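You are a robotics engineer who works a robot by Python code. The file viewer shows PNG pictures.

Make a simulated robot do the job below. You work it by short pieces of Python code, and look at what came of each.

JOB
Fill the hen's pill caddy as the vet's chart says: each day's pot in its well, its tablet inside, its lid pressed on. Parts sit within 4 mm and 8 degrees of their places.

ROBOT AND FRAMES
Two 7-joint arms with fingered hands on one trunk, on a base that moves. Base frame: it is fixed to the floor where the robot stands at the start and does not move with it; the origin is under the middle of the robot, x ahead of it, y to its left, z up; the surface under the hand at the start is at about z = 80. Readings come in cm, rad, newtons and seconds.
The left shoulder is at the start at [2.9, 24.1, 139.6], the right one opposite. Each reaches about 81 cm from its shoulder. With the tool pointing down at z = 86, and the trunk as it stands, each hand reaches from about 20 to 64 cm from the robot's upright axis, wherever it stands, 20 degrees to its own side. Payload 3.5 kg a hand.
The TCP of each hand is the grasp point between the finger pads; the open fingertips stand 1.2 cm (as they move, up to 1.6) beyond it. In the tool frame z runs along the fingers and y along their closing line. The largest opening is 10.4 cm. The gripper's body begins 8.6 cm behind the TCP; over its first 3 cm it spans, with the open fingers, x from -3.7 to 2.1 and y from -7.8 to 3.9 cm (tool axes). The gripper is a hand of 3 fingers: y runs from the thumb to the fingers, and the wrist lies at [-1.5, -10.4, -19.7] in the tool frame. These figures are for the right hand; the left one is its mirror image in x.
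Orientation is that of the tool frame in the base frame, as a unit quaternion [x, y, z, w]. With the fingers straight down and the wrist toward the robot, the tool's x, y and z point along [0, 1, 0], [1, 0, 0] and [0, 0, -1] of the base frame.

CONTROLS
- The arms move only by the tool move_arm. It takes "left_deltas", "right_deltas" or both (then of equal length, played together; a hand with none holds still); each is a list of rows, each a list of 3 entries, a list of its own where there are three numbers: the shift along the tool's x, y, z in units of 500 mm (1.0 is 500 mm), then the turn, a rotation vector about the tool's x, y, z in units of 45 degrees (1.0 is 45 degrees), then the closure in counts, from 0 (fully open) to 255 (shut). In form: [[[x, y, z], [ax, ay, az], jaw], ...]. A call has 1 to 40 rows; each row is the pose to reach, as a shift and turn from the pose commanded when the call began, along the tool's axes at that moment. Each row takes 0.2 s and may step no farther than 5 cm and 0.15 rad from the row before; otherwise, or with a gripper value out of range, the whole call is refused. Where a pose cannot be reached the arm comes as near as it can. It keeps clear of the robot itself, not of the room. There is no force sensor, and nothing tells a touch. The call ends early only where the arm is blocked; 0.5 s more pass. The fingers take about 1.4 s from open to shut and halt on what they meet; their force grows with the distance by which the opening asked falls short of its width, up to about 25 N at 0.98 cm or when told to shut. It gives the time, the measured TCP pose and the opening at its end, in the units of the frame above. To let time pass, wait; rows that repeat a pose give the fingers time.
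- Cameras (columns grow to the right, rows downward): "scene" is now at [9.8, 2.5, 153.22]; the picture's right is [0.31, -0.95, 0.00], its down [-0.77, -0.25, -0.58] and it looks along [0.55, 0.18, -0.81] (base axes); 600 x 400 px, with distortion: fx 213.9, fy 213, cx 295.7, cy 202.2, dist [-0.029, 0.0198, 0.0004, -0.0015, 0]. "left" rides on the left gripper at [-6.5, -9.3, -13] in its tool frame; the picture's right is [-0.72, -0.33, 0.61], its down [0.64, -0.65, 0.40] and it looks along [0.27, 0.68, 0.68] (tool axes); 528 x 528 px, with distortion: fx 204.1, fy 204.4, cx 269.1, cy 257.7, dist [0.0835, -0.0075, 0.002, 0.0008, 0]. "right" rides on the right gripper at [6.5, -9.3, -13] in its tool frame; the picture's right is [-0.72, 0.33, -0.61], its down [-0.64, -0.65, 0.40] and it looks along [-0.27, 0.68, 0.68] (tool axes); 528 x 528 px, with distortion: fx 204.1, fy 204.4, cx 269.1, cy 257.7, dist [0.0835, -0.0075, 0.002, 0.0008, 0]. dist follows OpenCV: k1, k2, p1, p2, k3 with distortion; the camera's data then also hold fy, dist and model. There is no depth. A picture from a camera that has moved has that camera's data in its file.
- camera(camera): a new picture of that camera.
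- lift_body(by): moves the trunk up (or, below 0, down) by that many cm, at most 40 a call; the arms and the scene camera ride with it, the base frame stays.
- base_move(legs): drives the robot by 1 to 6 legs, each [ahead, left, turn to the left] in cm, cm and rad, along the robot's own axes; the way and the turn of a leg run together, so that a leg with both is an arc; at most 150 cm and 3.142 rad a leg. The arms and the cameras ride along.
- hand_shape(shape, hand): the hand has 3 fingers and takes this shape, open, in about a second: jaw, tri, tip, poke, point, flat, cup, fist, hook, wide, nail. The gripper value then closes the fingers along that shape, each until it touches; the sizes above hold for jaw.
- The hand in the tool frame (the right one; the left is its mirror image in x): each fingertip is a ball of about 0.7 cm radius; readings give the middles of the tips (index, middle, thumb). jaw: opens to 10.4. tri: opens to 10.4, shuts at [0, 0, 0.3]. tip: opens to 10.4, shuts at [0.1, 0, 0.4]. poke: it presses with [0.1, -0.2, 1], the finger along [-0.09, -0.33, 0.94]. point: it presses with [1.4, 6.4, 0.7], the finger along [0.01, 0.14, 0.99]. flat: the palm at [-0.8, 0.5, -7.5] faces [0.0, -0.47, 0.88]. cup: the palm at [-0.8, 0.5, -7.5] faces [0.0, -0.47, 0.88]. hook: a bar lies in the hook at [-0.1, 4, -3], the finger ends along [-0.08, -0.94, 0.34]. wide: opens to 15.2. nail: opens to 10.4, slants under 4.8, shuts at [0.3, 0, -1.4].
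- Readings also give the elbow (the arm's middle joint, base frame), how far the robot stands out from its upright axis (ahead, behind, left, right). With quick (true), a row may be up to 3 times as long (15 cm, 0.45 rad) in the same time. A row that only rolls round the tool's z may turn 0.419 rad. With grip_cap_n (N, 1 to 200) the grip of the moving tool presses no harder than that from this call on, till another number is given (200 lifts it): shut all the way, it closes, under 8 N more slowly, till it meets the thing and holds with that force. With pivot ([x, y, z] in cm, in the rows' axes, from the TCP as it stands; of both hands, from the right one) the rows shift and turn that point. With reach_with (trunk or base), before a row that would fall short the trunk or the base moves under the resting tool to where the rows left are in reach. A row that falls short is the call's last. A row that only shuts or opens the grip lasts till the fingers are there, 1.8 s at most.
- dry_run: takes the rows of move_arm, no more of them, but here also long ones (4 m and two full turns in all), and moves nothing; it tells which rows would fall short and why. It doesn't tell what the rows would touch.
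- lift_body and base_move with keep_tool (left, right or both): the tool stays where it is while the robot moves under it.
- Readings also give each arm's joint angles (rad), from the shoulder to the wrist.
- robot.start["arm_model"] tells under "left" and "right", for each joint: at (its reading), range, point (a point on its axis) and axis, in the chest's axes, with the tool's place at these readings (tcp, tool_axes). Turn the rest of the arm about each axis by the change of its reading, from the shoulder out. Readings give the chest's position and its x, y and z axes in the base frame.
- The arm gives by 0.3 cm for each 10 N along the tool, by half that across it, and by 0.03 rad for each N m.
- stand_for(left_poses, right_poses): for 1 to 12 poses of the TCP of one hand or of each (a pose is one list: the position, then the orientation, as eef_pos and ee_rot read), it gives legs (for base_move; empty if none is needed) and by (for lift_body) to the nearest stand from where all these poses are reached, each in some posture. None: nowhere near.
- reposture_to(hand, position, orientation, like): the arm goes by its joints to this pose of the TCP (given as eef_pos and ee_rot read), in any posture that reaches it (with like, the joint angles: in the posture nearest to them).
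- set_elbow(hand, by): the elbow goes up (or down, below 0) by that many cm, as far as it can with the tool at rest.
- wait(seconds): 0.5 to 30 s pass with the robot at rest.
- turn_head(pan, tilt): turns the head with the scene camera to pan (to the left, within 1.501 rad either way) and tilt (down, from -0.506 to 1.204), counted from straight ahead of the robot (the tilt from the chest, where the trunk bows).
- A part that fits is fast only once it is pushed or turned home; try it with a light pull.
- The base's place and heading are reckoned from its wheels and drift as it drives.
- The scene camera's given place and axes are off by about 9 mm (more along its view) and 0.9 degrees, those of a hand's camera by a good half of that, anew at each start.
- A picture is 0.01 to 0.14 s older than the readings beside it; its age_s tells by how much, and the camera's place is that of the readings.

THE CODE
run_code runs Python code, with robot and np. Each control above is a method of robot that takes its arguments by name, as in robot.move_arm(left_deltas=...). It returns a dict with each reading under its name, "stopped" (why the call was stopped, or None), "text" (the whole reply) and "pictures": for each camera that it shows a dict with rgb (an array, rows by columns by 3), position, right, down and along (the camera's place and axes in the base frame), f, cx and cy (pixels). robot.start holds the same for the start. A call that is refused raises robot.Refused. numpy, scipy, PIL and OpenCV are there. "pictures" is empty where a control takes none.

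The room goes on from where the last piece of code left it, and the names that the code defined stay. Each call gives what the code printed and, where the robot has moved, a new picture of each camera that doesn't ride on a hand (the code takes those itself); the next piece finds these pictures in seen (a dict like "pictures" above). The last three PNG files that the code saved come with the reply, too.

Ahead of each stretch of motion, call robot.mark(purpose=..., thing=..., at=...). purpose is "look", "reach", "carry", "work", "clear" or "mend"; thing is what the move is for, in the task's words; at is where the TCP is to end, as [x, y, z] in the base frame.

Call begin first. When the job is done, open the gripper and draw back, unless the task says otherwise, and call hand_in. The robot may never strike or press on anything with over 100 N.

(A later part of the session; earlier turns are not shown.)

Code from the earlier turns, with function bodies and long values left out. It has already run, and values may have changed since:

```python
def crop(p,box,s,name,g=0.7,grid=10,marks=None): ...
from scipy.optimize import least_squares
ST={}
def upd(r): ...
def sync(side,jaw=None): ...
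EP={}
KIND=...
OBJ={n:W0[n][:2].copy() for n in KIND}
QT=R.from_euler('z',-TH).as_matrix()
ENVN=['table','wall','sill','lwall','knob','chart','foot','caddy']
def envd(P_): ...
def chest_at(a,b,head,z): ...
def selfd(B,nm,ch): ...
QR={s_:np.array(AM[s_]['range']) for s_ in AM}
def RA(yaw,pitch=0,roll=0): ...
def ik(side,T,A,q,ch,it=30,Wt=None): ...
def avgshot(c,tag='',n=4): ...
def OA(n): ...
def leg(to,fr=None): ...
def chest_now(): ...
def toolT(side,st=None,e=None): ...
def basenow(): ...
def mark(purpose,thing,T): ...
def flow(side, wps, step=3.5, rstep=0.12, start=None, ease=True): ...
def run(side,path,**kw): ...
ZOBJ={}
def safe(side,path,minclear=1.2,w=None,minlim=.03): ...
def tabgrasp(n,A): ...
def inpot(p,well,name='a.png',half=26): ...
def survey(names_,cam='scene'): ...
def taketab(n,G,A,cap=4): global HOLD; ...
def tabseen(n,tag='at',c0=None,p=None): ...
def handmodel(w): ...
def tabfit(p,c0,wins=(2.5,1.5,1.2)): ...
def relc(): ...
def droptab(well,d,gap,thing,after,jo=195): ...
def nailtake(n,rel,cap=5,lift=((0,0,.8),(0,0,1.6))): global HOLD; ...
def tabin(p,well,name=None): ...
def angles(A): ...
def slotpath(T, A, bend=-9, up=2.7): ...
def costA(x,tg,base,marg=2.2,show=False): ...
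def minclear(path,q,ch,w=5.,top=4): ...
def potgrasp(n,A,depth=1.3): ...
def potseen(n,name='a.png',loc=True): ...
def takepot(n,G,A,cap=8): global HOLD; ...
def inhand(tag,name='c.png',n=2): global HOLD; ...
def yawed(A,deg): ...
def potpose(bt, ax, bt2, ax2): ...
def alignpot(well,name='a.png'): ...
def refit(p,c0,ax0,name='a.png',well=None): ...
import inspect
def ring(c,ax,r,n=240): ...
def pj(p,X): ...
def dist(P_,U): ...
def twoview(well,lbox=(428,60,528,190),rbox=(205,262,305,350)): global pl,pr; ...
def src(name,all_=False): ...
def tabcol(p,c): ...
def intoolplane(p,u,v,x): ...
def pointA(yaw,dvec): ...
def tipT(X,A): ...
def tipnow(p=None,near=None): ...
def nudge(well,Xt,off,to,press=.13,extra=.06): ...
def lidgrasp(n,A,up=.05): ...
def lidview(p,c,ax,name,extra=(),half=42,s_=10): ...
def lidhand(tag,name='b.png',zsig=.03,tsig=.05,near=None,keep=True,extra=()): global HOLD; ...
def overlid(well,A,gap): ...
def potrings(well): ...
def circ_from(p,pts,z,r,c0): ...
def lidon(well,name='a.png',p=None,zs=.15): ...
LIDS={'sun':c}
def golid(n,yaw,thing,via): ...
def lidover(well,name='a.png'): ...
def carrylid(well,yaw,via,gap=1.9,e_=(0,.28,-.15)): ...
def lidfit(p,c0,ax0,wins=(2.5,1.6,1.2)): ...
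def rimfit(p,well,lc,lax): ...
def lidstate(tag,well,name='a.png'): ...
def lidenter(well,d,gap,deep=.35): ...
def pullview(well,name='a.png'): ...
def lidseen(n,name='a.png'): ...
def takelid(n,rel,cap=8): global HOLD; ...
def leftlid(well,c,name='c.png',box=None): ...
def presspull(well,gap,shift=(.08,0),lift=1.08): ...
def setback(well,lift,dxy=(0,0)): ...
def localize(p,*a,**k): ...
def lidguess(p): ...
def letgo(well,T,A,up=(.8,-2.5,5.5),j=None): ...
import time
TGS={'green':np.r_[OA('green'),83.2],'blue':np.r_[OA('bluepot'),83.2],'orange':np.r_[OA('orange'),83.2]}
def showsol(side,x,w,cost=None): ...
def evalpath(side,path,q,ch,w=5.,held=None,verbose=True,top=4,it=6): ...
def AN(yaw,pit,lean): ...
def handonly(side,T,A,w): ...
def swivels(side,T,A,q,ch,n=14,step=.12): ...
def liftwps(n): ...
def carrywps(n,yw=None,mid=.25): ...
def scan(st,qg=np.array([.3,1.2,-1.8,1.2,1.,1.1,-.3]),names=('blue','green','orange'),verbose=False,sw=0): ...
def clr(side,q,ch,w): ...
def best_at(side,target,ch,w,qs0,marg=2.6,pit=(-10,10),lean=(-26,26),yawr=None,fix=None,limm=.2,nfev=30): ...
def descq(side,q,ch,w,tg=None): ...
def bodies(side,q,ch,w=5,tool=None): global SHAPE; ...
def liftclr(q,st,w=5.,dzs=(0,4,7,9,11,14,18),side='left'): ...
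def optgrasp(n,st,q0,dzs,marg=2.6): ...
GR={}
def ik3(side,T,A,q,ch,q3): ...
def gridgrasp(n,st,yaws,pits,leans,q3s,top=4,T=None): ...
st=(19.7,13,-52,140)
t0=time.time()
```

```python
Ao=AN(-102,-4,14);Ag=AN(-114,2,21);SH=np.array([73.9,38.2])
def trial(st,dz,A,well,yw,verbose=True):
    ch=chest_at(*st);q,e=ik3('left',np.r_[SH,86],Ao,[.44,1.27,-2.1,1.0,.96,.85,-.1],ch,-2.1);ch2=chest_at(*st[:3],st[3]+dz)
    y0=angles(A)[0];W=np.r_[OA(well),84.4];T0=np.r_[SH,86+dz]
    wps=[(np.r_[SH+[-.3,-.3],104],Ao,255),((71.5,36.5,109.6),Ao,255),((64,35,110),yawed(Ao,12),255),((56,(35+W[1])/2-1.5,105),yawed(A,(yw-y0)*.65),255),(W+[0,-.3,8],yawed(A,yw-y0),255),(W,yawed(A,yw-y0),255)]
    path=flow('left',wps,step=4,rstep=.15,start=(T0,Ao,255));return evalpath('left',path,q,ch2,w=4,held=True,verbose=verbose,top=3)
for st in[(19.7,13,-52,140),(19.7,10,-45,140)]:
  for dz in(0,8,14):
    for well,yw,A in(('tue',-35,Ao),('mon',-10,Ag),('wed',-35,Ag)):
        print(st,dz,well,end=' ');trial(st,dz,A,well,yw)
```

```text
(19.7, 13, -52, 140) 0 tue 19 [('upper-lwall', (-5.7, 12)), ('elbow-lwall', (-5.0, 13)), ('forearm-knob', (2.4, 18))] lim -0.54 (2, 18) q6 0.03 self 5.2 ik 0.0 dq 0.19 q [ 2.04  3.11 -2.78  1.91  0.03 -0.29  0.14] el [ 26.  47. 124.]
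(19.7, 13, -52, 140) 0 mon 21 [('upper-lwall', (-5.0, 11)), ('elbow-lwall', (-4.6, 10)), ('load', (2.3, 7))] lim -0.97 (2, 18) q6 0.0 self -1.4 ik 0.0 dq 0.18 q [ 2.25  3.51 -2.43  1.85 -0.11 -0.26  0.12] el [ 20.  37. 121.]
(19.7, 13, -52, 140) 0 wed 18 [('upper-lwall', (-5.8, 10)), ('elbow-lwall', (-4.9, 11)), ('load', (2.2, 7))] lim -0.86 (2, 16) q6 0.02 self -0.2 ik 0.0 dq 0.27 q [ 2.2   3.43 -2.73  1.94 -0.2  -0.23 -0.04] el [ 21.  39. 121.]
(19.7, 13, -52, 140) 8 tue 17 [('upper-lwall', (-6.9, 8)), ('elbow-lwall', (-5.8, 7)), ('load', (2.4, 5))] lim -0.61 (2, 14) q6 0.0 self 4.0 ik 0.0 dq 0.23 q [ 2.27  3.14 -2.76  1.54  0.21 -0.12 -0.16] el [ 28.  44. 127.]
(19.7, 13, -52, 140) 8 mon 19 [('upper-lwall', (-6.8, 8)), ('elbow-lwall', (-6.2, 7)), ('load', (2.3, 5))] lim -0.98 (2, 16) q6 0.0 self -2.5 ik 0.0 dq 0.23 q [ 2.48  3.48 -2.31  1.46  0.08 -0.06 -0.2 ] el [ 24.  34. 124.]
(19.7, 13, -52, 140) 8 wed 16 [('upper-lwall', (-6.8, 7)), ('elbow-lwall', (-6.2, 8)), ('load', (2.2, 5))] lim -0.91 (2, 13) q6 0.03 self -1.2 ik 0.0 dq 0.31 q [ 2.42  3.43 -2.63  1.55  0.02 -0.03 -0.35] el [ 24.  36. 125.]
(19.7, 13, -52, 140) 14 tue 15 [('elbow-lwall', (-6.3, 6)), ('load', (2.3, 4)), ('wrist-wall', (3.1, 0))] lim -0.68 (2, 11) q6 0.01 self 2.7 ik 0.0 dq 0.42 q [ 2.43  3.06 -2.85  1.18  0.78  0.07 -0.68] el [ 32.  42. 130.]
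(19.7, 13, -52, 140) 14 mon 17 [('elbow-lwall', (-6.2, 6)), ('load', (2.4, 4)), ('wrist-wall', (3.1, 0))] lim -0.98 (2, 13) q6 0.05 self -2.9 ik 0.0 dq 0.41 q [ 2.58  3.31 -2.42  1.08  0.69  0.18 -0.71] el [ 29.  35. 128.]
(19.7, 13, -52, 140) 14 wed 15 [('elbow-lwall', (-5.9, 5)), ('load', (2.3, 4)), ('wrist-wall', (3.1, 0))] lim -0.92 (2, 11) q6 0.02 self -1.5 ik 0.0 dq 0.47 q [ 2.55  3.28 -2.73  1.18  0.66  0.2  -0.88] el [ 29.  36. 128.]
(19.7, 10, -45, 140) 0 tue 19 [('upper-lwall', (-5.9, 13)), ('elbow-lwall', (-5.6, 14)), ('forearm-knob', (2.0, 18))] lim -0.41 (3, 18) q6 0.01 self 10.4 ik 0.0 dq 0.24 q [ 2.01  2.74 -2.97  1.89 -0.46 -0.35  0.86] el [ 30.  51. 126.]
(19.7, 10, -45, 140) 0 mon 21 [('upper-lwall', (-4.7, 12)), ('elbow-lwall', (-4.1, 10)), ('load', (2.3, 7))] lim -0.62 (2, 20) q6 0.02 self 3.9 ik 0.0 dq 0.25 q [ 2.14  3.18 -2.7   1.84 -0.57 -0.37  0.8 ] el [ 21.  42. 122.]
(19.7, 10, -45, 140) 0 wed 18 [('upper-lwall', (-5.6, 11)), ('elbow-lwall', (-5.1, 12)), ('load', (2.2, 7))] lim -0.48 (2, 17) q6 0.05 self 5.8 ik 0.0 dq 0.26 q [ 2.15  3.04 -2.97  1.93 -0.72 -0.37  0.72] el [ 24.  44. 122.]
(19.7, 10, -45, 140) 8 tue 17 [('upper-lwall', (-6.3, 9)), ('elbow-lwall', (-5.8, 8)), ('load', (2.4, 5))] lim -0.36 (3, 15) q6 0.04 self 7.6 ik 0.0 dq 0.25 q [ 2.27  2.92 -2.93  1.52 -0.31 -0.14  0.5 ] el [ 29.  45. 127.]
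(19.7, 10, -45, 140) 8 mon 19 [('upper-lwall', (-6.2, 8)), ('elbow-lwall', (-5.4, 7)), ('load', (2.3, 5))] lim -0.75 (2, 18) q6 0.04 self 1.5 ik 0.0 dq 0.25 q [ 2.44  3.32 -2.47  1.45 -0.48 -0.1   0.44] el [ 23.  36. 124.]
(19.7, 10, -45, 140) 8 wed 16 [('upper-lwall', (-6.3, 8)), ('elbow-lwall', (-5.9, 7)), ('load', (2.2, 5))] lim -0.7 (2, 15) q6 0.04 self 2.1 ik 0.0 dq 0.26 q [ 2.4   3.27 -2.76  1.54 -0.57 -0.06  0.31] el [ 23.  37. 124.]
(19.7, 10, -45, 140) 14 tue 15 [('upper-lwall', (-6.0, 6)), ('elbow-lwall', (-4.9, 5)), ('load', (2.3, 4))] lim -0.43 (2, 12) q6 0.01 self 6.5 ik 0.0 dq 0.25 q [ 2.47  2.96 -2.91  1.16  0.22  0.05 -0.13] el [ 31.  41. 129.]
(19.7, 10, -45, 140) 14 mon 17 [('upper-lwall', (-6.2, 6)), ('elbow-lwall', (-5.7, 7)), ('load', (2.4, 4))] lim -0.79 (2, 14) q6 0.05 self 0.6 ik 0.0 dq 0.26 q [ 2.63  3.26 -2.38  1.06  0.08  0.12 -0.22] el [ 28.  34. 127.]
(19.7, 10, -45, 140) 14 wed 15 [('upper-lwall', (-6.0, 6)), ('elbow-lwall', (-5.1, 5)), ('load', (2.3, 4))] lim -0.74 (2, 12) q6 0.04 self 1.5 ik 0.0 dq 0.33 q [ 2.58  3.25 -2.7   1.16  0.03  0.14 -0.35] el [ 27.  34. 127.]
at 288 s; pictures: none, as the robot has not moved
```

```python
def jeval(side,q0,q1,ch,w=4.,n=16,held=True):
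    worst={};Ts=[];sd=99;tl=[]
    for t in np.linspace(0,1,n):
        D,nm,T,A,pts,B=clr(side,q0+(q1-q0)*t,ch,w);Ts.append(T);sd=min(sd,selfd(B,nm,ch).min());tl.append(angles(A))
        for c_ in np.argsort(D.min(0))[:3]:
            key=str(nm[D[:,c_].argmin()])+'-'+ENVN[c_];worst[key]=min(worst.get(key,99),round(float(D[:,c_].min()),1))
        if held: worst['load']=min(worst.get('load',99),round(float(envd(np.array([T,T+A[:,2]*1.3]))[:,:8].min()-2.3),1))
    ws=sorted(worst.items(),key=lambda kv:kv[1])[:3];return ws,np.array(Ts),np.array(tl),sd
for st in[(19.7,13,-52,140),(19.7,10,-45,140)]:
    ch=chest_at(*st);q,e=ik3('left',np.r_[SH,86],Ao,[.44,1.27,-2.1,1.0,.96,.85,-.1],ch,-2.1)
    path=flow('left',[(np.r_[SH+[-.3,-.3],104],Ao,255),((72.5,37,110),Ao,255)],step=4,start=(np.r_[SH,86],Ao,255));r=evalpath('left',path,q,ch,w=4,held=True);print(r['els'].round(0).tolist());print(r['qs'].round(2));qtop=r['qs'][-1]
    for well,yw,A in(('tue',-35,Ao),('mon',-10,Ag)):
        Aw=yawed(A,yw-angles(A)[0]);W=np.r_[OA(well),84.4]
        q1,e=ik('left',W+[0,0,12],Aw,np.array([.2,1.5,-1.8,1.8,2.3,1.2,-.5]),ch)
        for k,qq in swivels('left',W+[0,0,12],Aw,q1,ch,n=8)[::2]:
            ws,Ts,tl,sd=jeval('left',qtop,qq,ch);r2=evalpath('left',flow('left',[(W,Aw,255)],start=(W+[0,0,12],Aw,255)),qq,ch,w=4,verbose=False)
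            print(well,k,qq.round(2),r2['els'][0].round(0),ws[:2],'| down',r2['ws'][0],round(r2['lim'],2),r2['els'][-1].round(0))
```

```text
8 [('elbow-lwall', (1.7, 4)), ('wrist-wall', (2.9, 2)), ('cam-chart', (3.1, 1)), ('index-chart', (3.2, 3))] lim 0.36 (2, 7) q6 0.6 self 17.9 ik 0.0 dq 0.16 q [ 0.47  2.21 -1.64  1.9   0.24  0.63  0.42] el [ 57.  47. 154.]
[[65.0, 43.0, 135.0], [64.0, 45.0, 138.0], [63.0, 46.0, 141.0], [61.0, 47.0, 144.0], [60.0, 48.0, 147.0], [59.0, 48.0, 150.0], [57.0, 47.0, 153.0], [57.0, 47.0, 154.0]]
[[ 0.57  1.48 -2.1   1.26  0.83  0.74 -0.11]
 [ 0.64  1.61 -2.07  1.39  0.69  0.67 -0.04]
 [ 0.66  1.74 -2.01  1.51  0.54  0.62  0.07]
 [ 0.64  1.85 -1.91  1.61  0.41  0.6   0.18]
 [ 0.59  1.96 -1.82  1.69  0.32  0.6   0.27]
 [ 0.53  2.06 -1.73  1.77  0.27  0.61  0.34]
 [ 0.49  2.16 -1.66  1.86  0.24  0.62  0.4 ]
 [ 0.47  2.21 -1.64  1.9   0.24  0.63  0.42]]
tue -8 [ 1.03  0.98 -3.23  2.36  2.56  1.83 -0.43] [ 67.  31. 128.] [('load', -1.1), ('tip-chart', 0.6)] | down ('tip-foot', (3.5, 4)) -0.59 [ 64.  30. 122.]
tue -6 [ 1.05  1.18 -3.14  2.36  2.46  1.7  -0.6 ] [ 67.  36. 130.] [('load', -1.1), ('tip-chart', 0.8)] | down ('tip-foot', (3.5, 4)) -0.47 [ 64.  33. 123.]
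tue -4 [ 1.    1.38 -2.99  2.36  2.38  1.56 -0.77] [ 66.  39. 132.] [('load', -0.7), ('tip-chart', 0.9)] | down ('tip-foot', (3.5, 4)) -0.34 [ 64.  34. 123.]
tue -2 [ 0.56  1.51 -2.49  2.36  2.34  1.45 -0.87] [ 64.  43. 134.] [('load', -0.5), ('tip-chart', 0.8)] | down ('tip-foot', (3.5, 4)) 0.08 [ 63.  38. 125.]
tue 0 [ 0.05  1.53 -1.96  2.36  2.33  1.43 -0.89] [ 63.  45. 134.] [('load', -0.4), ('tip-chart', 0.4)] | down ('tip-foot', (3.5, 4)) 0.21 [ 61.  43. 126.]
tue 2 [-0.47  1.53 -1.43  2.36  2.32  1.41 -0.91] [ 63.  46. 135.] [('load', -0.3), ('tip-chart', 0.8)] | down ('elbow-lwall', (3.3, 2)) 0.21 [ 59.  46. 127.]
tue 4 [-0.99  1.52 -0.9   2.36  2.32  1.39 -0.93] [ 62.  47. 135.] [('load', -0.5), ('tip-chart', 1.2)] | down ('elbow-lwall', (0.4, 3)) 0.19 [ 55.  49. 128.]
tue 6 [-1.49  1.47 -0.37  2.36  2.31  1.35 -0.97] [ 59.  49. 136.] [('load', -0.8), ('tip-chart', 0.7)] | down ('elbow-lwall', (-2.1, 2)) -0.27 [ 51.  52. 129.]
tue 8 [-1.71  1.27 -0.05  2.36  2.28  1.18 -1.12] [ 56.  51. 137.] [('load', -1.4), ('elbow-lwall', -1.0)] | down ('elbow-lwall', (-2.8, 2)) -0.39 [ 49.  52. 129.]
mon -8 [ 0.85  0.74 -3.16  2.32  3.14  1.97  0.2 ] [ 65.  27. 122.] [('load', -0.8), ('tip-chart', 0.9)] | down ('wrist-knob', (2.7, 4)) -0.55 [ 61.  26. 118.]
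mon -6 [ 0.83  0.93 -3.04  2.32  2.98  1.95 -0.03] [ 66.  31. 124.] [('load', -1.0), ('tip-chart', 0.8)] | down ('wrist-knob', (2.7, 3)) -0.43 [ 62.  30. 119.]
mon -4 [ 0.77  1.13 -2.88  2.32  2.83  1.9  -0.25] [ 66.  36. 127.] [('middle-chart', -0.6), ('load', -0.5)] | down ('wrist-knob', (2.7, 3)) -0.26 [ 62.  33. 120.]
mon -2 [ 0.48  1.33 -2.5   2.32  2.68  1.81 -0.47] [ 64.  41. 129.] [('middle-chart', -1.0), ('load', -0.9)] | down ('wrist-knob', (2.9, 3)) -0.05 [ 62.  37. 122.]
mon 0 [ 0.01  1.4  -1.97  2.32  2.61  1.75 -0.59] [ 62.  44. 131.] [('load', -2.1), ('middle-chart', -0.9)] | down ('wrist-knob', (3.2, 3)) 0.11 [ 60.  42. 124.]
mon 2 [-0.49  1.41 -1.43  2.32  2.57  1.71 -0.66] [ 61.  47. 132.] [('load', -1.9), ('middle-chart', -1.0)] | down ('elbow-lwall', (2.9, 1)) 0.24 [ 57.  46. 125.]
mon 4 [-0.99  1.38 -0.89  2.32  2.52  1.65 -0.75] [ 59.  49. 133.] [('middle-chart', -1.0), ('load', -0.6)] | down ('elbow-lwall', (-0.1, 2)) 0.2 [ 53.  50. 126.]
mon 6 [-1.41  1.22 -0.38  2.32  2.45  1.53 -0.91] [ 54.  52. 135.] [('elbow-lwall', -1.7), ('load', -0.6)] | down ('elbow-lwall', (-3.3, 3)) -0.18 [ 48.  52. 127.]
mon 8 [-1.54  1.02 -0.16  2.32  2.39  1.38 -1.07] [ 50.  54. 135.] [('elbow-lwall', -4.0), ('load', -1.6)] | down ('elbow-lwall', (-5.0, 1)) -0.3 [ 45.  53. 127.]
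8 [('elbow-lwall', (-0.6, 6)), ('wrist-wall', (2.8, 0)), ('cam-chart', (3.1, 1)), ('index-chart', (3.2, 3))] lim 0.45 (2, 7) q6 0.62 self 18.3 ik 0.0 dq 0.22 q [ 0.71  2.12 -1.58  1.82 -0.25  0.68  0.84] el [ 52.  50. 150.]
[[62.0, 44.0, 134.0], [61.0, 46.0, 137.0], [59.0, 48.0, 140.0], [57.0, 49.0, 142.0], [56.0, 50.0, 144.0], [54.0, 50.0, 147.0], [53.0, 50.0, 149.0], [52.0, 50.0, 150.0]]
[[ 0.71  1.42 -2.11  1.16  0.57  0.72  0.08]
 [ 0.82  1.56 -2.1   1.3   0.39  0.66  0.19]
 [ 0.88  1.69 -2.04  1.42  0.17  0.63  0.35]
 [ 0.87  1.8  -1.93  1.53 -0.02  0.62  0.52]
 [ 0.83  1.89 -1.81  1.61 -0.14  0.63  0.64]
 [ 0.78  1.98 -1.71  1.69 -0.21  0.66  0.74]
 [ 0.73  2.08 -1.61  1.78 -0.25  0.67  0.81]
 [ 0.71  2.12 -1.58  1.82 -0.25  0.68  0.84]]
tue -8 [-1.78  1.92 -0.23  2.34  2.39  1.53 -0.69] [ 64.  40. 134.] [('elbow-lwall', -0.5), ('middle-chart', 2.0)] | down ('tip-foot', (3.5, 4)) -1.26 [ 63.  36. 125.]
tue -6 [-1.49  1.71 -0.39  2.34  2.33  1.37 -0.86] [ 59.  47. 137.] [('elbow-lwall', -0.5), ('load', 1.7)] | down ('elbow-lwall', (-3.4, 3)) -0.35 [ 47.  52. 129.]
tue -4 [-0.96  1.63 -0.88  2.34  2.32  1.3  -0.92] [ 59.  47. 137.] [('elbow-lwall', -0.5), ('load', 1.3)] | down ('elbow-lwall', (-0.2, 3)) 0.21 [ 52.  50. 129.]
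tue -2 [-0.43  1.62 -1.39  2.34  2.31  1.27 -0.95] [ 59.  47. 137.] [('elbow-lwall', -0.5), ('tip-chart', 0.8)] | down ('elbow-lwall', (2.0, 2)) 0.23 [ 56.  47. 129.]
tue 0 [ 0.1   1.62 -1.91  2.34  2.31  1.25 -0.97] [ 59.  47. 137.] [('elbow-lwall', -0.5), ('tip-chart', 0.4)] | down ('elbow-lwall', (2.7, 0)) 0.23 [ 58.  45. 128.]
tue 2 [ 0.63  1.64 -2.42  2.34  2.31  1.22 -1.  ] [ 60.  47. 137.] [('elbow-lwall', -0.5), ('tip-chart', 0.4)] | down ('elbow-lwall', (2.8, 0)) 0.12 [ 61.  41. 127.]
tue 4 [ 1.15  1.77 -2.85  2.34  2.3   1.11 -1.11] [ 61.  45. 136.] [('elbow-lwall', -1.4), ('load', -0.5)] | down ('tip-foot', (3.5, 4)) -0.52 [ 63.  37. 125.]
tue 6 [ 1.32  1.97 -2.92  2.34  2.31  0.95 -1.28] [ 51.  53. 138.] [('elbow-lwall', -3.1), ('load', -2.4)] | down ('elbow-lwall', (-3.8, 2)) -0.95 [ 46.  52. 129.]
tue 8 [ 1.42  2.16 -2.9   2.34  2.37  0.8  -1.47] [ 45.  55. 138.] [('elbow-lwall', -5.5), ('load', -2.4)] | down ('elbow-lwall', (-5.4, 0)) -0.8 [ 43.  53. 129.]
mon -8 [ 1.02  0.91 -3.22  2.3   2.92  1.87 -0.08] [ 65.  32. 127.] [('elbow-lwall', -0.5), ('load', 0.3)] | down ('wrist-knob', (2.7, 3)) -0.59 [ 61.  31. 121.]
mon -6 [ 1.03  1.11 -3.12  2.3   2.78  1.81 -0.29] [ 64.  37. 129.] [('elbow-lwall', -0.6), ('load', 0.4)] | down ('wrist-knob', (2.8, 3)) -0.47 [ 61.  34. 122.]
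mon -4 [ 0.97  1.31 -2.96  2.3   2.67  1.73 -0.49] [ 63.  41. 131.] [('elbow-lwall', -0.6), ('middle-chart', 0.0)] | down ('wrist-knob', (2.8, 3)) -0.32 [ 61.  36. 123.]
mon -2 [ 0.57  1.47 -2.47  2.3   2.58  1.63 -0.65] [ 61.  45. 133.] [('load', -1.2), ('middle-chart', -1.1)] | down ('wrist-knob', (3.0, 3)) 0.05 [ 60.  40. 124.]
mon 0 [ 0.06  1.5  -1.93  2.3   2.56  1.6  -0.7 ] [ 59.  47. 134.] [('load', -2.1), ('index-chart', -1.0)] | down ('elbow-lwall', (3.0, 0)) 0.18 [ 57.  44. 126.]
mon 2 [-0.45  1.51 -1.4   2.3   2.55  1.58 -0.73] [ 58.  48. 134.] [('load', -2.1), ('index-chart', -1.0)] | down ('elbow-lwall', (1.8, 1)) 0.27 [ 54.  47. 127.]
mon 4 [-0.97  1.49 -0.87  2.3   2.53  1.56 -0.77] [ 57.  49. 135.] [('load', -1.3), ('middle-chart', -0.7)] | down ('elbow-lwall', (-0.5, 2)) 0.21 [ 50.  50. 127.]
mon 6 [-1.44  1.4  -0.34  2.3   2.49  1.49 -0.86] [ 53.  51. 136.] [('elbow-lwall', -0.5), ('middle-chart', -0.4)] | down ('elbow-lwall', (-3.6, 2)) -0.21 [ 45.  52. 128.]
mon 8 [-1.61  1.19 -0.06  2.3   2.44  1.35 -1.04] [ 49.  53. 136.] [('elbow-lwall', -3.1), ('load', 0.7)] | down ('elbow-lwall', (-4.4, 1)) -0.32 [ 43.  52. 128.]
at 288 s; pictures: none, as the robot has not moved
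```

```python
def placegrid(st3,well,A,yaws,zs,q3s,top=3):
    out=[];W=np.r_[OA(well),84.4];y0=angles(A)[0]
    for z_ in zs:
        ch=chest_at(*st3,z_)
        for yw in yaws:
            Aw=yawed(A,yw-y0);q=np.array([.1,1.4,-2.,1.8,2.2,1.2,-.6])
            for q3 in q3s:
                qq,e=ik3('left',W,Aw,q,ch,q3)
                if e>1e-3: continue
                D,nm,T,_,pts,B=clr('left',qq,ch,4.);big=np.isin(nm,['forearm','elbow','upper','wrist','flange','cam']);m=D[big].min(0);lim=np.minimum(qq-QR['left'][:,0],QR['left'][:,1]-qq)
                out.append((min(m.min()/12,lim.min()),z_,yw,q3,qq,pts[3],m,lim))
    out.sort(key=lambda a:-a[0])
    for o_ in out[:top]: print('  ',well,round(o_[0],2),o_[1:4],o_[4].round(2),'el',o_[5].round(0),ENVN[o_[6].argmin()],round(o_[6].min(),1),'lim',o_[7].argmin()+1,round(o_[7].min(),2))
    return out
for st3 in[(19.7,13,-52),(19.7,10,-46),(19.7,5,-50)]:
    print(st3)
    placegrid(st3,'tue',Ao,(-60,-50,-40,-30),(140,146,152,156),(-2.2,-1.9,-1.6,-1.3))
    placegrid(st3,'mon',Ag,(-20,-10,0,10),(140,146,152,156),(-2.2,-1.9,-1.6,-1.3))
    placegrid(st3,'wed',Ag,(-55,-45,-35),(140,146,152,156),(-2.2,-1.9,-1.6,-1.3))
```

```text
(19.7, 13, -52)
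   tue 0.39 (152, -30, -1.3) [-0.31  0.84 -1.3   1.33  2.36  0.99 -0.81] el [ 52.  44. 131.] knob 4.7 lim 5 0.5
   tue 0.39 (140, -30, -1.6) [-0.18  1.2  -1.6   1.93  2.47  1.31 -0.83] el [ 60.  45. 127.] knob 4.6 lim 5 0.4
   tue 0.38 (146, -30, -1.6) [-0.15  1.04 -1.6   1.65  2.47  1.21 -0.78] el [ 58.  43. 128.] knob 4.6 lim 5 0.39
   mon 0.28 (152, -10, -1.3) [-0.34  0.75 -1.3   1.22  2.57  1.19 -0.67] el [ 50.  43. 129.] knob 3.3 lim 5 0.29
   mon 0.27 (156, -10, -1.3) [-0.29  0.59 -1.3   0.91  2.52  1.06 -0.6 ] el [ 47.  40. 130.] knob 3.3 lim 5 0.34
   mon 0.26 (146, -10, -1.3) [-0.4   0.94 -1.3   1.57  2.6   1.35 -0.71] el [ 54.  46. 127.] knob 3.3 lim 5 0.26
   wed 0.58 (156, -45, -1.3) [-0.23  0.58 -1.3   0.99  2.13  1.   -0.93] el [ 48.  39. 130.] knob 7.0 lim 5 0.73
   wed 0.58 (152, -45, -1.3) [-0.27  0.73 -1.3   1.29  2.21  1.1  -1.06] el [ 51.  42. 128.] knob 7.0 lim 5 0.65
   wed 0.57 (156, -35, -1.3) [-0.21  0.57 -1.3   1.02  2.3   1.06 -0.93] el [ 48.  38. 130.] knob 9.0 lim 5 0.57
(19.7, 10, -46)
   tue 0.39 (146, -30, -1.6) [-0.11  1.08 -1.6   1.63  2.42  1.11 -0.82] el [ 55.  44. 129.] knob 4.7 lim 5 0.44
   tue 0.39 (152, -30, -1.3) [-0.28  0.88 -1.3   1.3   2.3   0.91 -0.83] el [ 50.  44. 131.] knob 4.6 lim 5 0.56
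   tue 0.39 (140, -30, -1.9) [ 0.11  1.24 -1.9   1.9   2.46  1.26 -0.81] el [ 59.  44. 128.] knob 4.6 lim 5 0.41
   mon 0.28 (152, -10, -1.3) [-0.31  0.8  -1.3   1.2   2.51  1.12 -0.7 ] el [ 48.  43. 130.] knob 3.3 lim 5 0.35
   mon 0.28 (156, -10, -1.3) [-0.26  0.63 -1.3   0.88  2.45  0.99 -0.62] el [ 45.  40. 131.] knob 3.3 lim 5 0.42
   mon 0.27 (146, -10, -1.3) [-0.37  0.99 -1.3   1.55  2.55  1.27 -0.76] el [ 51.  46. 128.] knob 3.3 lim 5 0.31
   wed 0.64 (156, -35, -1.3) [-0.19  0.6  -1.3   1.    2.22  0.99 -0.94] el [ 46.  39. 130.] knob 9.0 lim 5 0.64
   wed 0.58 (152, -45, -1.6) [-0.07  0.79 -1.6   1.27  2.27  1.12 -0.97] el [ 51.  40. 129.] knob 7.0 lim 5 0.59
   wed 0.58 (156, -45, -1.3) [-0.21  0.62 -1.3   0.97  2.04  0.92 -0.93] el [ 46.  39. 130.] knob 7.0 lim 5 0.82
(19.7, 5, -50)
   tue 0.39 (156, -30, -1.9) [-0.1   0.68 -1.9   0.84  2.39  0.98 -0.28] el [ 50.  32. 131.] knob 4.6 lim 5 0.47
   tue 0.38 (140, -30, -1.9) [-0.06  1.24 -1.9   1.78  2.35  1.29 -0.58] el [ 60.  38. 128.] knob 4.6 lim 5 0.51
   tue 0.38 (156, -30, -1.6) [-0.22  0.7  -1.6   0.84  2.22  0.9  -0.37] el [ 49.  34. 132.] knob 4.6 lim 5 0.64
   mon 0.32 (156, 0, -1.3) [-0.32  0.59 -1.3   0.73  2.54  0.92 -0.41] el [ 46.  34. 131.] knob 5.5 lim 5 0.32
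   mon 0.27 (140, -10, -1.3) [-0.57  1.15 -1.3   1.7   2.49  1.36 -0.55] el [ 55.  41. 127.] knob 3.2 lim 5 0.37
   mon 0.27 (146, -10, -1.3) [-0.49  0.97 -1.3   1.42  2.48  1.23 -0.54] el [ 52.  40. 129.] knob 3.2 lim 5 0.38
   wed 0.73 (156, -35, -1.3) [-0.29  0.6  -1.3   0.89  2.14  1.   -0.73] el [ 46.  34. 130.] knob 9.0 lim 5 0.73
   wed 0.65 (152, -35, -1.3) [-0.34  0.76 -1.3   1.21  2.22  1.11 -0.85] el [ 49.  36. 129.] knob 9.0 lim 5 0.65
   wed 0.59 (146, -35, -1.3) [-0.4   0.96 -1.3   1.56  2.27  1.24 -0.95] el [ 53.  39. 128.] knob 9.0 lim 5 0.59
at 288 s; pictures: none, as the robot has not moved
```

```python
def trial2(st,zt,well,A,yw,via,hov=7,q3=-1.4,verbose=True):
    ch=chest_at(*st);q,e=ik3('left',np.r_[SH,86],Ao,[.44,1.27,-2.1,1.0,.96,.85,-.1],ch,-2.15);ch2=chest_at(*st[:3],zt);T0=np.r_[SH,86+zt-st[3]]
    path=flow('left',[((72.8,37,108.5),Ao,255),(via,Ao,255)],step=4,start=(T0,Ao,255));r=evalpath('left',path,q,ch2,w=4,held=True,verbose=verbose,top=3)
    Aw=yawed(A,yw-angles(A)[0]);W=np.r_[OA(well),84.4];qh,e=ik3('left',W+[0,0,hov],Aw,[-.3,.85,-1.3,1.6,2.3,1.1,-.9],ch2,q3)
    ws,Ts,tl,sd=jeval('left',r['qs'][-1],qh,ch2);r2=evalpath('left',flow('left',[(W,Aw,255)],start=(W+[0,0,hov],Aw,255)),qh,ch2,w=4,verbose=False)
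    print('     ',well,qh.round(2),ws,'zmin',Ts[:,2].min().round(1),'amin',Ts[:,0].min().round(1),'tilt',np.abs(tl[:,1:]).max(0).round(0),'| down',r2['ws'][0],round(r2['lim'],2),r2['els'][-1].round(0))
for st,zt in(((19.7,12,-52,140),155),((19.7,9,-52,138),155)):
  for via in((67,33,110),(63,29,109.5)):
    print(st,via);trial2(st,zt,'tue',Ao,-30,via);trial2(st,zt,'mon',Ag,-5,via,verbose=False);trial2(st,zt,'wed',Ag,-35,via,verbose=False)
```

```text
(19.7, 12, -52, 140) (67, 33, 110)
5 [('load', (2.4, 4)), ('elbow-lwall', (2.6, 4)), ('wrist-wall', (3.1, 0))] lim 0.41 (3, 0) q6 0.38 self 19.6 ik 0.0 dq 0.19 q [ 0.8   1.82 -2.14  1.84  0.74  0.38 -0.23] el [ 61.  47. 157.]
      tue [-0.3   0.98 -1.4   1.54  2.41  1.1  -0.81] [('load', -2.1), ('tip-chart', -0.9), ('middle-chart', -0.5)] zmin 91.4 amin 53.3 tilt [10. 14.] | down ('tip-foot', (3.4, 2)) 0.47 [ 51.  41. 132.]
      mon [-0.31  0.9  -1.4   1.47  2.7   1.33 -0.62] [('load', -2.4), ('index-chart', -1.2), ('middle-chart', -1.1)] zmin 91.4 amin 53.3 tilt [14. 21.] | down ('index-foot', (3.2, 2)) 0.17 [ 49.  40. 130.]
      wed [-0.23  0.85 -1.4   1.54  2.41  1.3  -1.04] [('load', -2.0), ('tip-chart', -0.5), ('elbow-lwall', 2.6)] zmin 91.4 amin 53.4 tilt [18. 21.] | down ('tip-foot', (3.9, 2)) 0.46 [ 49.  38. 129.]
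(19.7, 12, -52, 140) (63, 29, 109.5)
7 [('elbow-lwall', (1.5, 6)), ('load', (1.8, 4)), ('wrist-wall', (3.1, 0))] lim 0.18 (3, 6) q6 0.2 self 19.5 ik 0.0 dq 0.24 q [ 1.11  1.84 -2.39  2.01  1.11  0.2  -0.68] el [ 60.  48. 156.]
      tue [-0.3   0.98 -1.4   1.54  2.41  1.1  -0.81] [('load', -0.9), ('tip-chart', 0.0), ('middle-chart', 0.6)] zmin 91.4 amin 53.3 tilt [ 5. 14.] | down ('tip-foot', (3.4, 2)) 0.47 [ 51.  41. 132.]
      mon [-0.31  0.9  -1.4   1.47  2.7   1.33 -0.62] [('load', -2.5), ('middle-chart', -1.2), ('index-chart', -1.1)] zmin 91.4 amin 53.3 tilt [ 8. 21.] | down ('index-foot', (3.2, 2)) 0.17 [ 49.  40. 130.]
      wed [-0.23  0.85 -1.4   1.54  2.41  1.3  -1.04] [('load', -1.2), ('tip-chart', 0.0), ('elbow-lwall', 1.5)] zmin 91.4 amin 53.4 tilt [13. 21.] | down ('tip-foot', (3.9, 2)) 0.46 [ 49.  38. 129.]
(19.7, 9, -52, 138) (67, 33, 110)
5 [('load', (2.4, 4)), ('wrist-wall', (3.1, 0)), ('cam-lwall', (3.7, 0))] lim 0.42 (3, 0) q6 0.5 self 19.6 ik 0.0 dq 0.18 q [ 0.68  1.81 -2.11  1.77  0.78  0.5  -0.27] el [ 61.  44. 158.]
      tue [-0.35  0.99 -1.4   1.48  2.34  1.08 -0.72] [('load', -2.5), ('middle-chart', -1.0), ('tip-chart', -0.9)] zmin 91.4 amin 53.3 tilt [ 8. 14.] | down ('tip-foot', (3.4, 2)) 0.54 [ 51.  38. 132.]
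      mon [-0.36  0.91 -1.4   1.41  2.66  1.28 -0.55] [('load', -2.4), ('middle-chart', -1.2), ('index-chart', -1.0)] zmin 91.4 amin 53.3 tilt [12. 21.] | down ('index-foot', (3.2, 2)) 0.21 [ 48.  37. 130.]
      wed [-0.28  0.87 -1.4   1.5   2.37  1.28 -0.97] [('load', -2.5), ('tip-chart', -1.0), ('middle-chart', 4.3)] zmin 91.4 amin 53.4 tilt [16. 21.] | down ('tip-foot', (3.9, 2)) 0.51 [ 49.  36. 130.]
(19.7, 9, -52, 138) (63, 29, 109.5)
6 [('load', (1.9, 3)), ('wrist-wall', (3.2, 0)), ('tip-chart', (3.4, 3))] lim 0.31 (3, 5) q6 0.35 self 19.6 ik 0.0 dq 0.21 q [ 0.85  1.82 -2.25  1.96  1.07  0.35 -0.62] el [ 60.  44. 157.]
      tue [-0.35  0.99 -1.4   1.48  2.34  1.08 -0.72] [('load', -0.5), ('tip-chart', 0.4), ('middle-chart', 0.7)] zmin 91.4 amin 53.3 tilt [ 4. 14.] | down ('tip-foot', (3.4, 2)) 0.54 [ 51.  38. 132.]
      mon [-0.36  0.91 -1.4   1.41  2.66  1.28 -0.55] [('load', -2.1), ('middle-chart', -1.1), ('index-chart', -1.1)] zmin 91.4 amin 53.3 tilt [ 6. 21.] | down ('index-foot', (3.2, 2)) 0.21 [ 48.  37. 130.]
      wed [-0.28  0.87 -1.4   1.5   2.37  1.28 -0.97] [('load', -0.6), ('tip-chart', 0.5), ('middle-chart', 3.4)] zmin 91.4 amin 53.4 tilt [11. 21.] | down ('tip-foot', (3.9, 2)) 0.51 [ 49.  36. 130.]
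at 288 s; pictures: none, as the robot has not moved
```

```python
def trial3(st,zt,well,A,yw,wps,hov=7,q3=-1.4,verbose=True):
    ch=chest_at(*st);q,e=ik3('left',np.r_[SH,86],Ao,[.44,1.27,-2.1,1.0,.96,.85,-.1],ch,-2.15);ch2=chest_at(*st[:3],zt);T0=np.r_[SH,86+zt-st[3]]
    path=flow('left',[((72.8,37,108.8),Ao,255)]+wps,step=3,rstep=.1,start=(T0,Ao,255));r=evalpath('left',path,q,ch2,w=4,held=True,verbose=verbose,top=3)
    Aw=yawed(A,yw-angles(A)[0]);W=np.r_[OA(well),84.4];qh,e=ik3('left',W+[0,0,hov],Aw,[-.3,.85,-1.3,1.6,2.3,1.1,-.9],ch2,q3)
    ws,Ts,tl,sd=jeval('left',r['qs'][-1],qh,ch2);r2=evalpath('left',flow('left',[(W,Aw,255)],start=(W+[0,0,hov],Aw,255)),qh,ch2,w=4,verbose=False)
    print('     ',well,qh.round(2),ws,'zmin',Ts[:,2].min().round(1),'amin',Ts[:,0].min().round(1),'| down',r2['ws'][0],round(r2['lim'],2),r2['els'][-1].round(0))
st,zt=(19.7,9,-52,138),155
for nm_,wps in(('a',[((66,31,110.5),Ao,255),((57,27,109),Ao,255)]),('b',[((66,33,110.5),yawed(Ao,15),255),((57,31,109),yawed(Ao,35),255)]),('c',[((66,33,110.5),AN(-100,12,14),255),((57,31,109),AN(-90,20,14),255)]),('d',[((66,33,110.5),AN(-100,-4,30),255),((57,31,109),AN(-90,-4,40),255)]),('e',[((66,33,110.5),AN(-100,6,0),255),((57,31,109),AN(-90,10,-10),255)]),('f',[((66,28,110.5),AN(-90,8,14),255),((57,22,109),AN(-70,12,14),255)])):
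    print(nm_,end=' ');trial3(st,zt,'tue',Ao,-30,wps);trial3(st,zt,'mon',Ag,-5,wps,verbose=False)
```

```text
a 10 [('elbow-lwall', (1.6, 9)), ('load', (2.7, 5)), ('wrist-wall', (3.1, 0))] lim -0.15 (3, 9) q6 0.15 self 18.7 ik 0.0 dq 0.29 q [ 1.38  1.98 -2.72  2.12  1.44  0.15 -1.19] el [ 55.  48. 155.]
      tue [-0.35  0.99 -1.4   1.48  2.34  1.08 -0.72] [('load', -2.0), ('middle-chart', -1.0), ('tip-chart', -0.9)] zmin 91.4 amin 53.3 | down ('tip-foot', (3.4, 2)) 0.54 [ 51.  38. 132.]
      mon [-0.36  0.91 -1.4   1.41  2.66  1.28 -0.55] [('load', -2.5), ('index-chart', -1.2), ('middle-chart', -1.2)] zmin 91.4 amin 53.3 | down ('index-foot', (3.2, 2)) 0.21 [ 48.  37. 130.]
b 10 [('elbow-lwall', (2.4, 7)), ('load', (2.7, 5)), ('wrist-wall', (3.1, 0))] lim -0.31 (3, 9) q6 0.4 self 18.9 ik 0.0 dq 0.3 q [ 1.26  1.85 -2.88  2.17  2.02  0.74 -1.25] el [ 58.  46. 155.]
      tue [-0.35  0.99 -1.4   1.48  2.34  1.08 -0.72] [('load', -1.6), ('middle-chart', -1.1), ('tip-chart', -0.6)] zmin 91.4 amin 53.3 | down ('tip-foot', (3.4, 2)) 0.54 [ 51.  38. 132.]
      mon [-0.36  0.91 -1.4   1.41  2.66  1.28 -0.55] [('load', -2.4), ('middle-chart', -1.2), ('index-chart', -1.1)] zmin 91.4 amin 53.3 | down ('index-foot', (3.2, 2)) 0.21 [ 48.  37. 130.]
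c 10 [('load', (2.7, 5)), ('wrist-wall', (3.1, 0)), ('wrist-lwall', (3.4, 9))] lim 0.09 (3, 9) q6 0.75 self 19.6 ik 0.0 dq 0.14 q [ 0.47  1.43 -2.48  1.7   1.34  1.38 -0.67] el [ 64.  40. 149.]
      tue [-0.35  0.99 -1.4   1.48  2.34  1.08 -0.72] [('load', 3.0), ('tip-chart', 3.2), ('wrist-lwall', 3.4)] zmin 91.4 amin 53.3 | down ('tip-foot', (3.4, 2)) 0.54 [ 51.  38. 132.]
      mon [-0.36  0.91 -1.4   1.41  2.66  1.28 -0.55] [('tip-chart', 0.4), ('middle-chart', 0.5), ('load', 0.6)] zmin 91.4 amin 53.3 | down ('index-foot', (3.2, 2)) 0.21 [ 48.  37. 130.]
d 10 [('load', (2.7, 5)), ('wrist-wall', (3.1, 0)), ('cam-lwall', (3.6, 0))] lim -0.32 (3, 8) q6 0.63 self 18.8 ik 0.0 dq 0.41 q [ 0.71  1.23 -2.82  2.06  1.99  1.63 -1.51] el [ 65.  35. 145.]
      tue [-0.35  0.99 -1.4   1.48  2.34  1.08 -0.72] [('middle-chart', 5.1), ('load', 5.5), ('wrist-knob', 7.0)] zmin 91.4 amin 53.3 | down ('tip-foot', (3.4, 2)) 0.54 [ 51.  38. 132.]
      mon [-0.36  0.91 -1.4   1.41  2.66  1.28 -0.55] [('middle-chart', 4.6), ('load', 5.4), ('tip-chart', 5.5)] zmin 91.4 amin 53.3 | down ('index-foot', (3.2, 2)) 0.21 [ 48.  37. 130.]
e 10 [('load', (2.7, 5)), ('wrist-wall', (3.1, 0)), ('cam-lwall', (3.6, 0))] lim 0.36 (3, 9) q6 0.74 self 19.8 ik 0.0 dq 0.14 q [ 0.53  1.64 -2.2   1.69  0.79  0.86  0.07] el [ 63.  42. 154.]
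      tue [-0.35  0.99 -1.4   1.48  2.34  1.08 -0.72] [('middle-chart', 1.5), ('load', 2.2), ('tip-chart', 4.0)] zmin 91.4 amin 53.3 | down ('tip-foot', (3.4, 2)) 0.54 [ 51.  38. 132.]
      mon [-0.36  0.91 -1.4   1.41  2.66  1.28 -0.55] [('middle-chart', -1.1), ('load', -0.7), ('tip-chart', 2.5)] zmin 91.4 amin 53.3 | down ('index-foot', (3.2, 2)) 0.21 [ 48.  37. 130.]
f 11 [('load', (2.7, 6)), ('wrist-wall', (3.1, 0)), ('cam-lwall', (3.6, 0))] lim 0.05 (3, 10) q6 0.67 self 15.4 ik 0.0 dq 0.25 q [ 0.74  1.41 -2.51  2.15  1.94  1.25 -1.04] el [ 65.  38. 149.]
      tue [-0.35  0.99 -1.4   1.48  2.34  1.08 -0.72] [('middle-chart', 4.9), ('tip-chart', 5.5), ('load', 5.5)] zmin 91.4 amin 53.3 | down ('tip-foot', (3.4, 2)) 0.54 [ 51.  38. 132.]
      mon [-0.36  0.91 -1.4   1.41  2.66  1.28 -0.55] [('middle-chart', 2.5), ('load', 3.8), ('tip-chart', 3.9)] zmin 91.4 amin 53.3 | down ('index-foot', (3.2, 2)) 0.21 [ 48.  37. 130.]
at 288 s; pictures: none, as the robot has not moved
```

```python
stL=(19.7,10,-52,139);ZTOP=156
chL=chest_at(*stL);chT=chest_at(*stL[:3],ZTOP);qS,e=ik3('left',np.r_[SH,86],Ao,[.44,1.27,-2.1,1.0,.96,.85,-.1],chL,-2.0);print(qS,e);TS0=np.r_[SH,86+ZTOP-stL[3]]
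def mkwps(x,well,A,yw):
    Aw=yawed(A,yw-angles(A)[0]);W=np.r_[OA(well),84.4]
    return [((72.8,37,108.8),Ao,255),(x[0:3],AN(*x[3:6]),255),(x[6:9],AN(*x[9:12]),255),(W+[0,0,7],Aw,255),(W,Aw,255)]
def score(x,well,A,yw,verbose=False):
    path=flow('left',mkwps(x,well,A,yw),step=5,rstep=.2,start=(TS0,Ao,255),ease=False);q=qS;pen_=0;worst=99;lim=9;q6=9
    for k,(p_,M_,j) in enumerate(path):
        q,e=ik('left',p_,M_,q,chT,it=4);D,nm,T,A_,pts,B=clr('left',q,chT,4.);big=np.isin(nm,['forearm','elbow','upper']);l=np.minimum(q-QR['left'][:,0],QR['left'][:,1]-q).min()
        ld=envd(p_+np.array([[0,0,.5],[0,0,-1.]]))[:,1:7].min()-2.2
        pen_+=max(0,3.2-D.min())**2+max(0,3.0-ld)**2+.3*max(0,7-D[big].min())**2+60*max(0,.35-l)**2+30*max(0,.55-q[5])**2+1e4*e
    an=np.array([[-102,-4,14],x[3:6],x[9:12],np.r_[yw,angles(A)[1:]]]);return pen_+.004*np.abs(np.diff(an,axis=0)).sum()+.1*len(path)
def tune(x,well,A,yw,n=350,seed=0):
    rng=np.random.default_rng(seed);sg=np.array([1.5,2,.8,6,4,4,2,2.5,2,8,4,4.]);b=score(x,well,A,yw);s=1
    for i in range(n):
        y=x+sg*s*rng.normal(size=12)*(rng.random(12)<.4);y[[4,10]]=np.clip(y[[4,10]],-20,24);y[[5,11]]=np.clip(y[[5,11]],-10,32);c_=score(y,well,A,yw)
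        if c_<b: x,b=y,c_
        s=1-.7*i/n
    return x,b
t0=time.time();XW={};WY={'tue':(Ao,-30),'mon':(Ag,-8),'wed':(Ag,-35)}
for well,(A_,yw) in WY.items():
    x,b=tune(np.array([66,33,110.5,-100,12,14,56,32,104,-70,15,16.]),well,A_,yw);XW[well]=x;print(well,round(b,1),x.round(0))
    r=evalpath('left',flow('left',mkwps(x,well,A_,yw),step=3.5,start=(TS0,Ao,255)),qS,chT,w=4,held=True);print('   elbow b max',r['els'][:,1].max().round(0))
print(time.time()-t0)
```

```text
[ 0.37  1.41 -2.    1.11  0.88  0.86 -0.11] 1.4275871961899611e-07
tue 3.4 [  67.   26.  111. -106.   16.   14.   52.   27.  105.  -87.   19.   14.]
23 [('load', (2.8, 6)), ('wrist-wall', (3.2, 0)), ('tip-foot', (3.4, 22)), ('cam-lwall', (3.6, 0))] lim 0.34 (5, 20) q6 0.73 self 13.3 ik 0.0 dq 0.23 q [-0.02  0.68 -1.92  0.98  2.52  1.03 -0.41] el [ 52.  35. 131.]
   elbow b max 42.0
mon 5.7 [  59.   23.  111. -146.    7.   20.   56.   20.   92. -103.   13.    8.]
33 [('load', (2.8, 5)), ('wrist-wall', (3.2, 0)), ('tip-foot', (3.2, 32)), ('wrist-knob', (3.3, 27))] lim 0.31 (5, 30) q6 0.58 self 11.9 ik 0.0 dq 0.26 q [-0.32  0.58 -1.28  0.83  2.49  1.01 -0.52] el [ 47.  38. 130.]
   elbow b max 43.0
wed 3.6 [  66.   24.  111. -109.   10.   15.   56.   30.   98.  -94.    3.   -1.]
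24 [('load', (2.7, 7)), ('wrist-wall', (3.2, 0)), ('cam-lwall', (3.6, 0)), ('tip-chart', (3.9, 7))] lim 0.34 (5, 21) q6 0.6 self 11.9 ik 0.0 dq 0.24 q [-0.04  0.59 -1.76  0.98  2.51  1.17 -0.7 ] el [ 50.  33. 129.]
   elbow b max 43.0
93.52630567550659
at 288 s; pictures: none, as the robot has not moved
```

```python
print(EP,basenow(),ST['chest position'])
qL=np.array(ST['left_joint angles']);qR=np.array(ST['right_joint angles'])
def sweep(sts,qs=None):
    worst={}
    for st in sts:
        ch=chest_at(*st)
        for side,q in (qs or {'left':qL,'right':qR}).items():
            D,nm,T,A,pts,B=clr(side,q,ch,8.)
            for c_ in np.argsort(D.min(0))[:2]:
                key=side+' '+str(nm[D[:,c_].argmin()])+'-'+ENVN[c_];worst[key]=min(worst.get(key,99),round(float(D[:,c_].min()),1))
    print(sorted(worst.items(),key=lambda kv:kv[1])[:6])
b0=basenow();mid=np.array([19.3,-2,-15]);fin=np.array([19.7,10,-52])
sweep([np.r_[b0+(mid-b0)*t,156] for t in np.linspace(0,1,8)]+[np.r_[mid+(fin-mid)*t,156] for t in np.linspace(0,1,8)]);sweep([np.r_[fin,139]],{'right':qR})
XC=np.array([66,25,111,-107,14,15,54,27,102,-90,15,12.])
r=evalpath('left',flow('left',mkwps(XC,'tue',Ao,-30)[:1],step=3.5,start=(TS0,Ao,255)),qS,chT,w=4);qTop=r['qs'][-1]
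for T_,A_ in(((72.8,37,111),Ao),((66,28,113),AN(-105,8,14))):
    q,e=ik('left',np.array(T_),A_,qTop,chT);ws,Ts,tl,sd=jeval('left',qL,q,chT,w=9,n=24,held=False);print(q.round(2),ws,Ts.min(0),Ts.max(0),'self',sd);print(Ts[::4].round(0).tolist())
```

```text
{0: array([0.17, 0.03, 0.  ]), 2: array([-0.12,  0.22,  0.01])} [19.4  -4.29 15.24] [23.13, -0.37, 123.88]
[('left elbow-lwall', 2.6), ('left middle-wall', 6.7), ('right middle-wall', 9.7), ('right index-wall', 10.5), ('right tip-sill', 14.9), ('left index-wall', 23.6)]
[('right index-sill', 8.5), ('right tip-chart', 12.4)]
3 [('wrist-wall', (3.4, 0)), ('cam-lwall', (3.8, 0)), ('index-chart', (4.7, 0)), ('tip-chart', (5.8, 1))] lim 0.57 (3, 0) q6 0.71 self 19.7 ik 0.0 dq 0.15 q [ 0.47  1.66 -1.96  1.43  0.72  0.71 -0.08] el [ 63.  42. 155.]
[ 0.47  1.73 -1.92  1.5   0.65  0.68 -0.03] [('middle-sill', 0.9), ('tip-chart', 2.6), ('wrist-wall', 3.8)] [ 64.63  -0.99 107.72] [ 72.87  37.   129.4 ] self 15.413108099132735
[[67.0, 7.0, 129.0], [66.0, 1.0, 125.0], [65.0, -1.0, 118.0], [66.0, 4.0, 112.0], [69.0, 13.0, 108.0], [72.0, 26.0, 108.0]]
[ 0.52  1.77 -1.94  1.8   0.77  0.68 -0.23] [('tip-chart', 5.0), ('elbow-lwall', 6.0), ('tip-sill', 6.7)] [ 60.32  -2.11 111.31] [ 67.26  28.   129.4 ] self 13.920525354512197
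[[67.0, 7.0, 129.0], [64.0, -0.0, 126.0], [61.0, -2.0, 121.0], [60.0, 1.0, 116.0], [62.0, 9.0, 112.0], [65.0, 19.0, 111.0]]
at 288 s; pictures: none, as the robot has not moved
```

```python
def armgap(ql,qr,ch,wl=9,wr=6):
    Bl=bodies('left',ql,ch,wl)[0];Br=bodies('right',qr,ch,wr)[0];return (np.linalg.norm(Bl[:,None,:3]-Br[None,:,:3],axis=2)-Bl[:,None,3]-Br[None,:,3]).min()
chN=chest_now();TR,AR=toolT('right');chU=chest_at(*basenow(),156)
qRu,e=ik('right',TR+[0,0,32],AR,qR,chU);TL,AL_=toolT('left');qLu,e2=ik('left',TL+[0,0,32],AL_,qL,chU);print(qRu,e,qLu,e2)
TE,AE=np.array([66,30,118.]),AN(-105,6,14);qE,e=ik('left',TE,AE,qTop,chT);print(qE,jeval('left',qLu,qE,chT,w=9,n=24,held=False)[0])
print('gap',[round(armgap(qLu+(qE-qLu)*t,qRu,chT),1) for t in np.linspace(0,1,9)])
b0=basenow();mid=np.array([19.3,-4.0,-12]);fin=np.array([19.7,10,-52])
sweep([np.r_[b0+(mid-b0)*t,156] for t in np.linspace(0,1,8)]+[np.r_[mid+(fin-mid)*t,156] for t in np.linspace(0,1,8)],{'left':qLu,'right':qRu})
print(leg(mid),leg(fin,mid));print({k:v for k,v in ST.items() if 'stand' in k or 'out' in k})
print(robot.dry_run(left_deltas=[[[0,0,0],[0,0,0],0]])['text'])
```

```text
[ 1.11 -0.15 -1.5   1.42  0.51 -1.28  1.02] 4.698492119814546e-09 [-0.36  0.92  0.31  2.42  0.76 -1.41  0.51] 1.7142280214130778e-05
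[ 0.49  1.96 -1.87  1.91  0.62  0.66 -0.11] [('elbow-lwall', 4.9), ('tip-sill', 5.6), ('middle-wall', 6.4)]
gap [np.float64(9.4), np.float64(6.7), np.float64(4.1), np.float64(4.9), np.float64(8.1), np.float64(13.4), np.float64(19.8), np.float64(23.0), np.float64(23.0)]
[('left elbow-lwall', 3.6), ('left middle-wall', 6.2), ('right middle-wall', 9.2), ('right index-wall', 10.0), ('right tip-sill', 11.2), ('right tip-chart', 19.8)]
[-0.09526569238483681, 0.2971558517000039, -0.4754285407639523] [-7.225493167148232, 12.333587912463994, -0.6981317007977318]
{'stands out': [47.7, 24.0, 55.7, 30.0], 'left hand out of reach, approached as far as the arm can': 'row 1', "right joints allow a turn about the tool's z of": [0.698, -1.745], 'right hand out of reach, approached as far as the arm can': 'row 8 (row 8: joint 3, 5 at its end (1 is at the shoulder); short by 0.2 cm and 0.122 rad)'}
every row is in reach
left fingertips at the last pose, as now bent (base frame): [[41.0, 45.5, 93.9], [40.4, 47.1, 93.8], [30.0, 41.5, 94.7]]
at 288 s; pictures: scene
```

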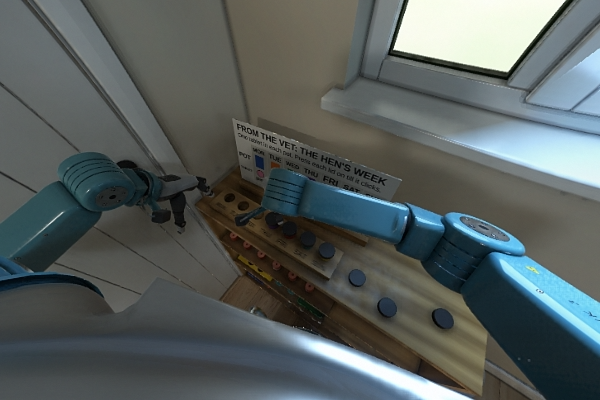

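```python
for w_ in('sun','sat','fri','thu'):
    n='l_'+w_;KIND[n]='lid';OBJ[n]=(QT.T@LIDS[w_])[:2];ZOBJ[n]=85.57
Tb=np.array([50.,9,95]);mark('clear','THU lid',Tb)
path=flow('right',[(Tb,RA(42,0,0),108)],step=4.4);safe('right',path);run('right',path)
p=avgshot('right','row closed',3);localize(p);crop(p,(120,40,360,330),3,'a.png',g=.55)
mark('reach','orange pot behind the chart',TGS['orange'])
t_=ST['time_s'];r=upd(robot.lift_body(by=156-ST['chest position'][2]));print(ST['time_s']-t_,ST['chest position'],ST['chest axes']);sync('left',0);sync('right')
print(toolT('left')[0],ST['left_joint angles'],toolT('right')[0],ST['right_joint angles'],chest_now()[0],chest_at(*basenow(),156)[0])
```

```text
5 rows; [('middle-chart', (6.0, 0)), ('tip-chart', (6.7, 0)), ('index-chart', (7.5, 0)), ('palm-chart', (8.2, 0))] lim 0.27 (6, 4) ikerr 0.0 self 3.6 q [ 1.1   0.2  -1.47  2.22  0.45 -1.74  1.29] el [ 56.5 -22.7 107.7]
t 289.5 at [50.05  9.3  94.77] err [ 0.05  0.3  -0.23] rot [0.05 0.1  0.28] w 6.02 el [ 56.9 -22.7 108.2] chest 123.89
loc [ 0.01 -0.06  0.   -0.06 -0.06 -0.09] ['lidA 0.10', 'wed 0.10', 'tue 0.09', 'mon 0.10', 'l_sat 0.25', 'l_fri 0.21', 'l_thu 0.22']
4.300000000000011 [19.72, -1.77, 156.13] [[0.9203, 0.3912, -0.0022], [-0.3912, 0.9203, -0.0002], [0.0019, 0.001, 1.0]]
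[ 40.88  38.54 126.62] [-0.326, 0.895, 0.288, 2.4, 0.759, -1.428, 0.48] [ 50.13   9.25 126.8 ] [0.693, 0.131, -1.152, 2.1, 0.258, -1.763, 0.869] [ 19.23  -4.53 156.13] [ 19.67  -4.22 156.  ]
at 294 s; pictures: scene, a.png
```

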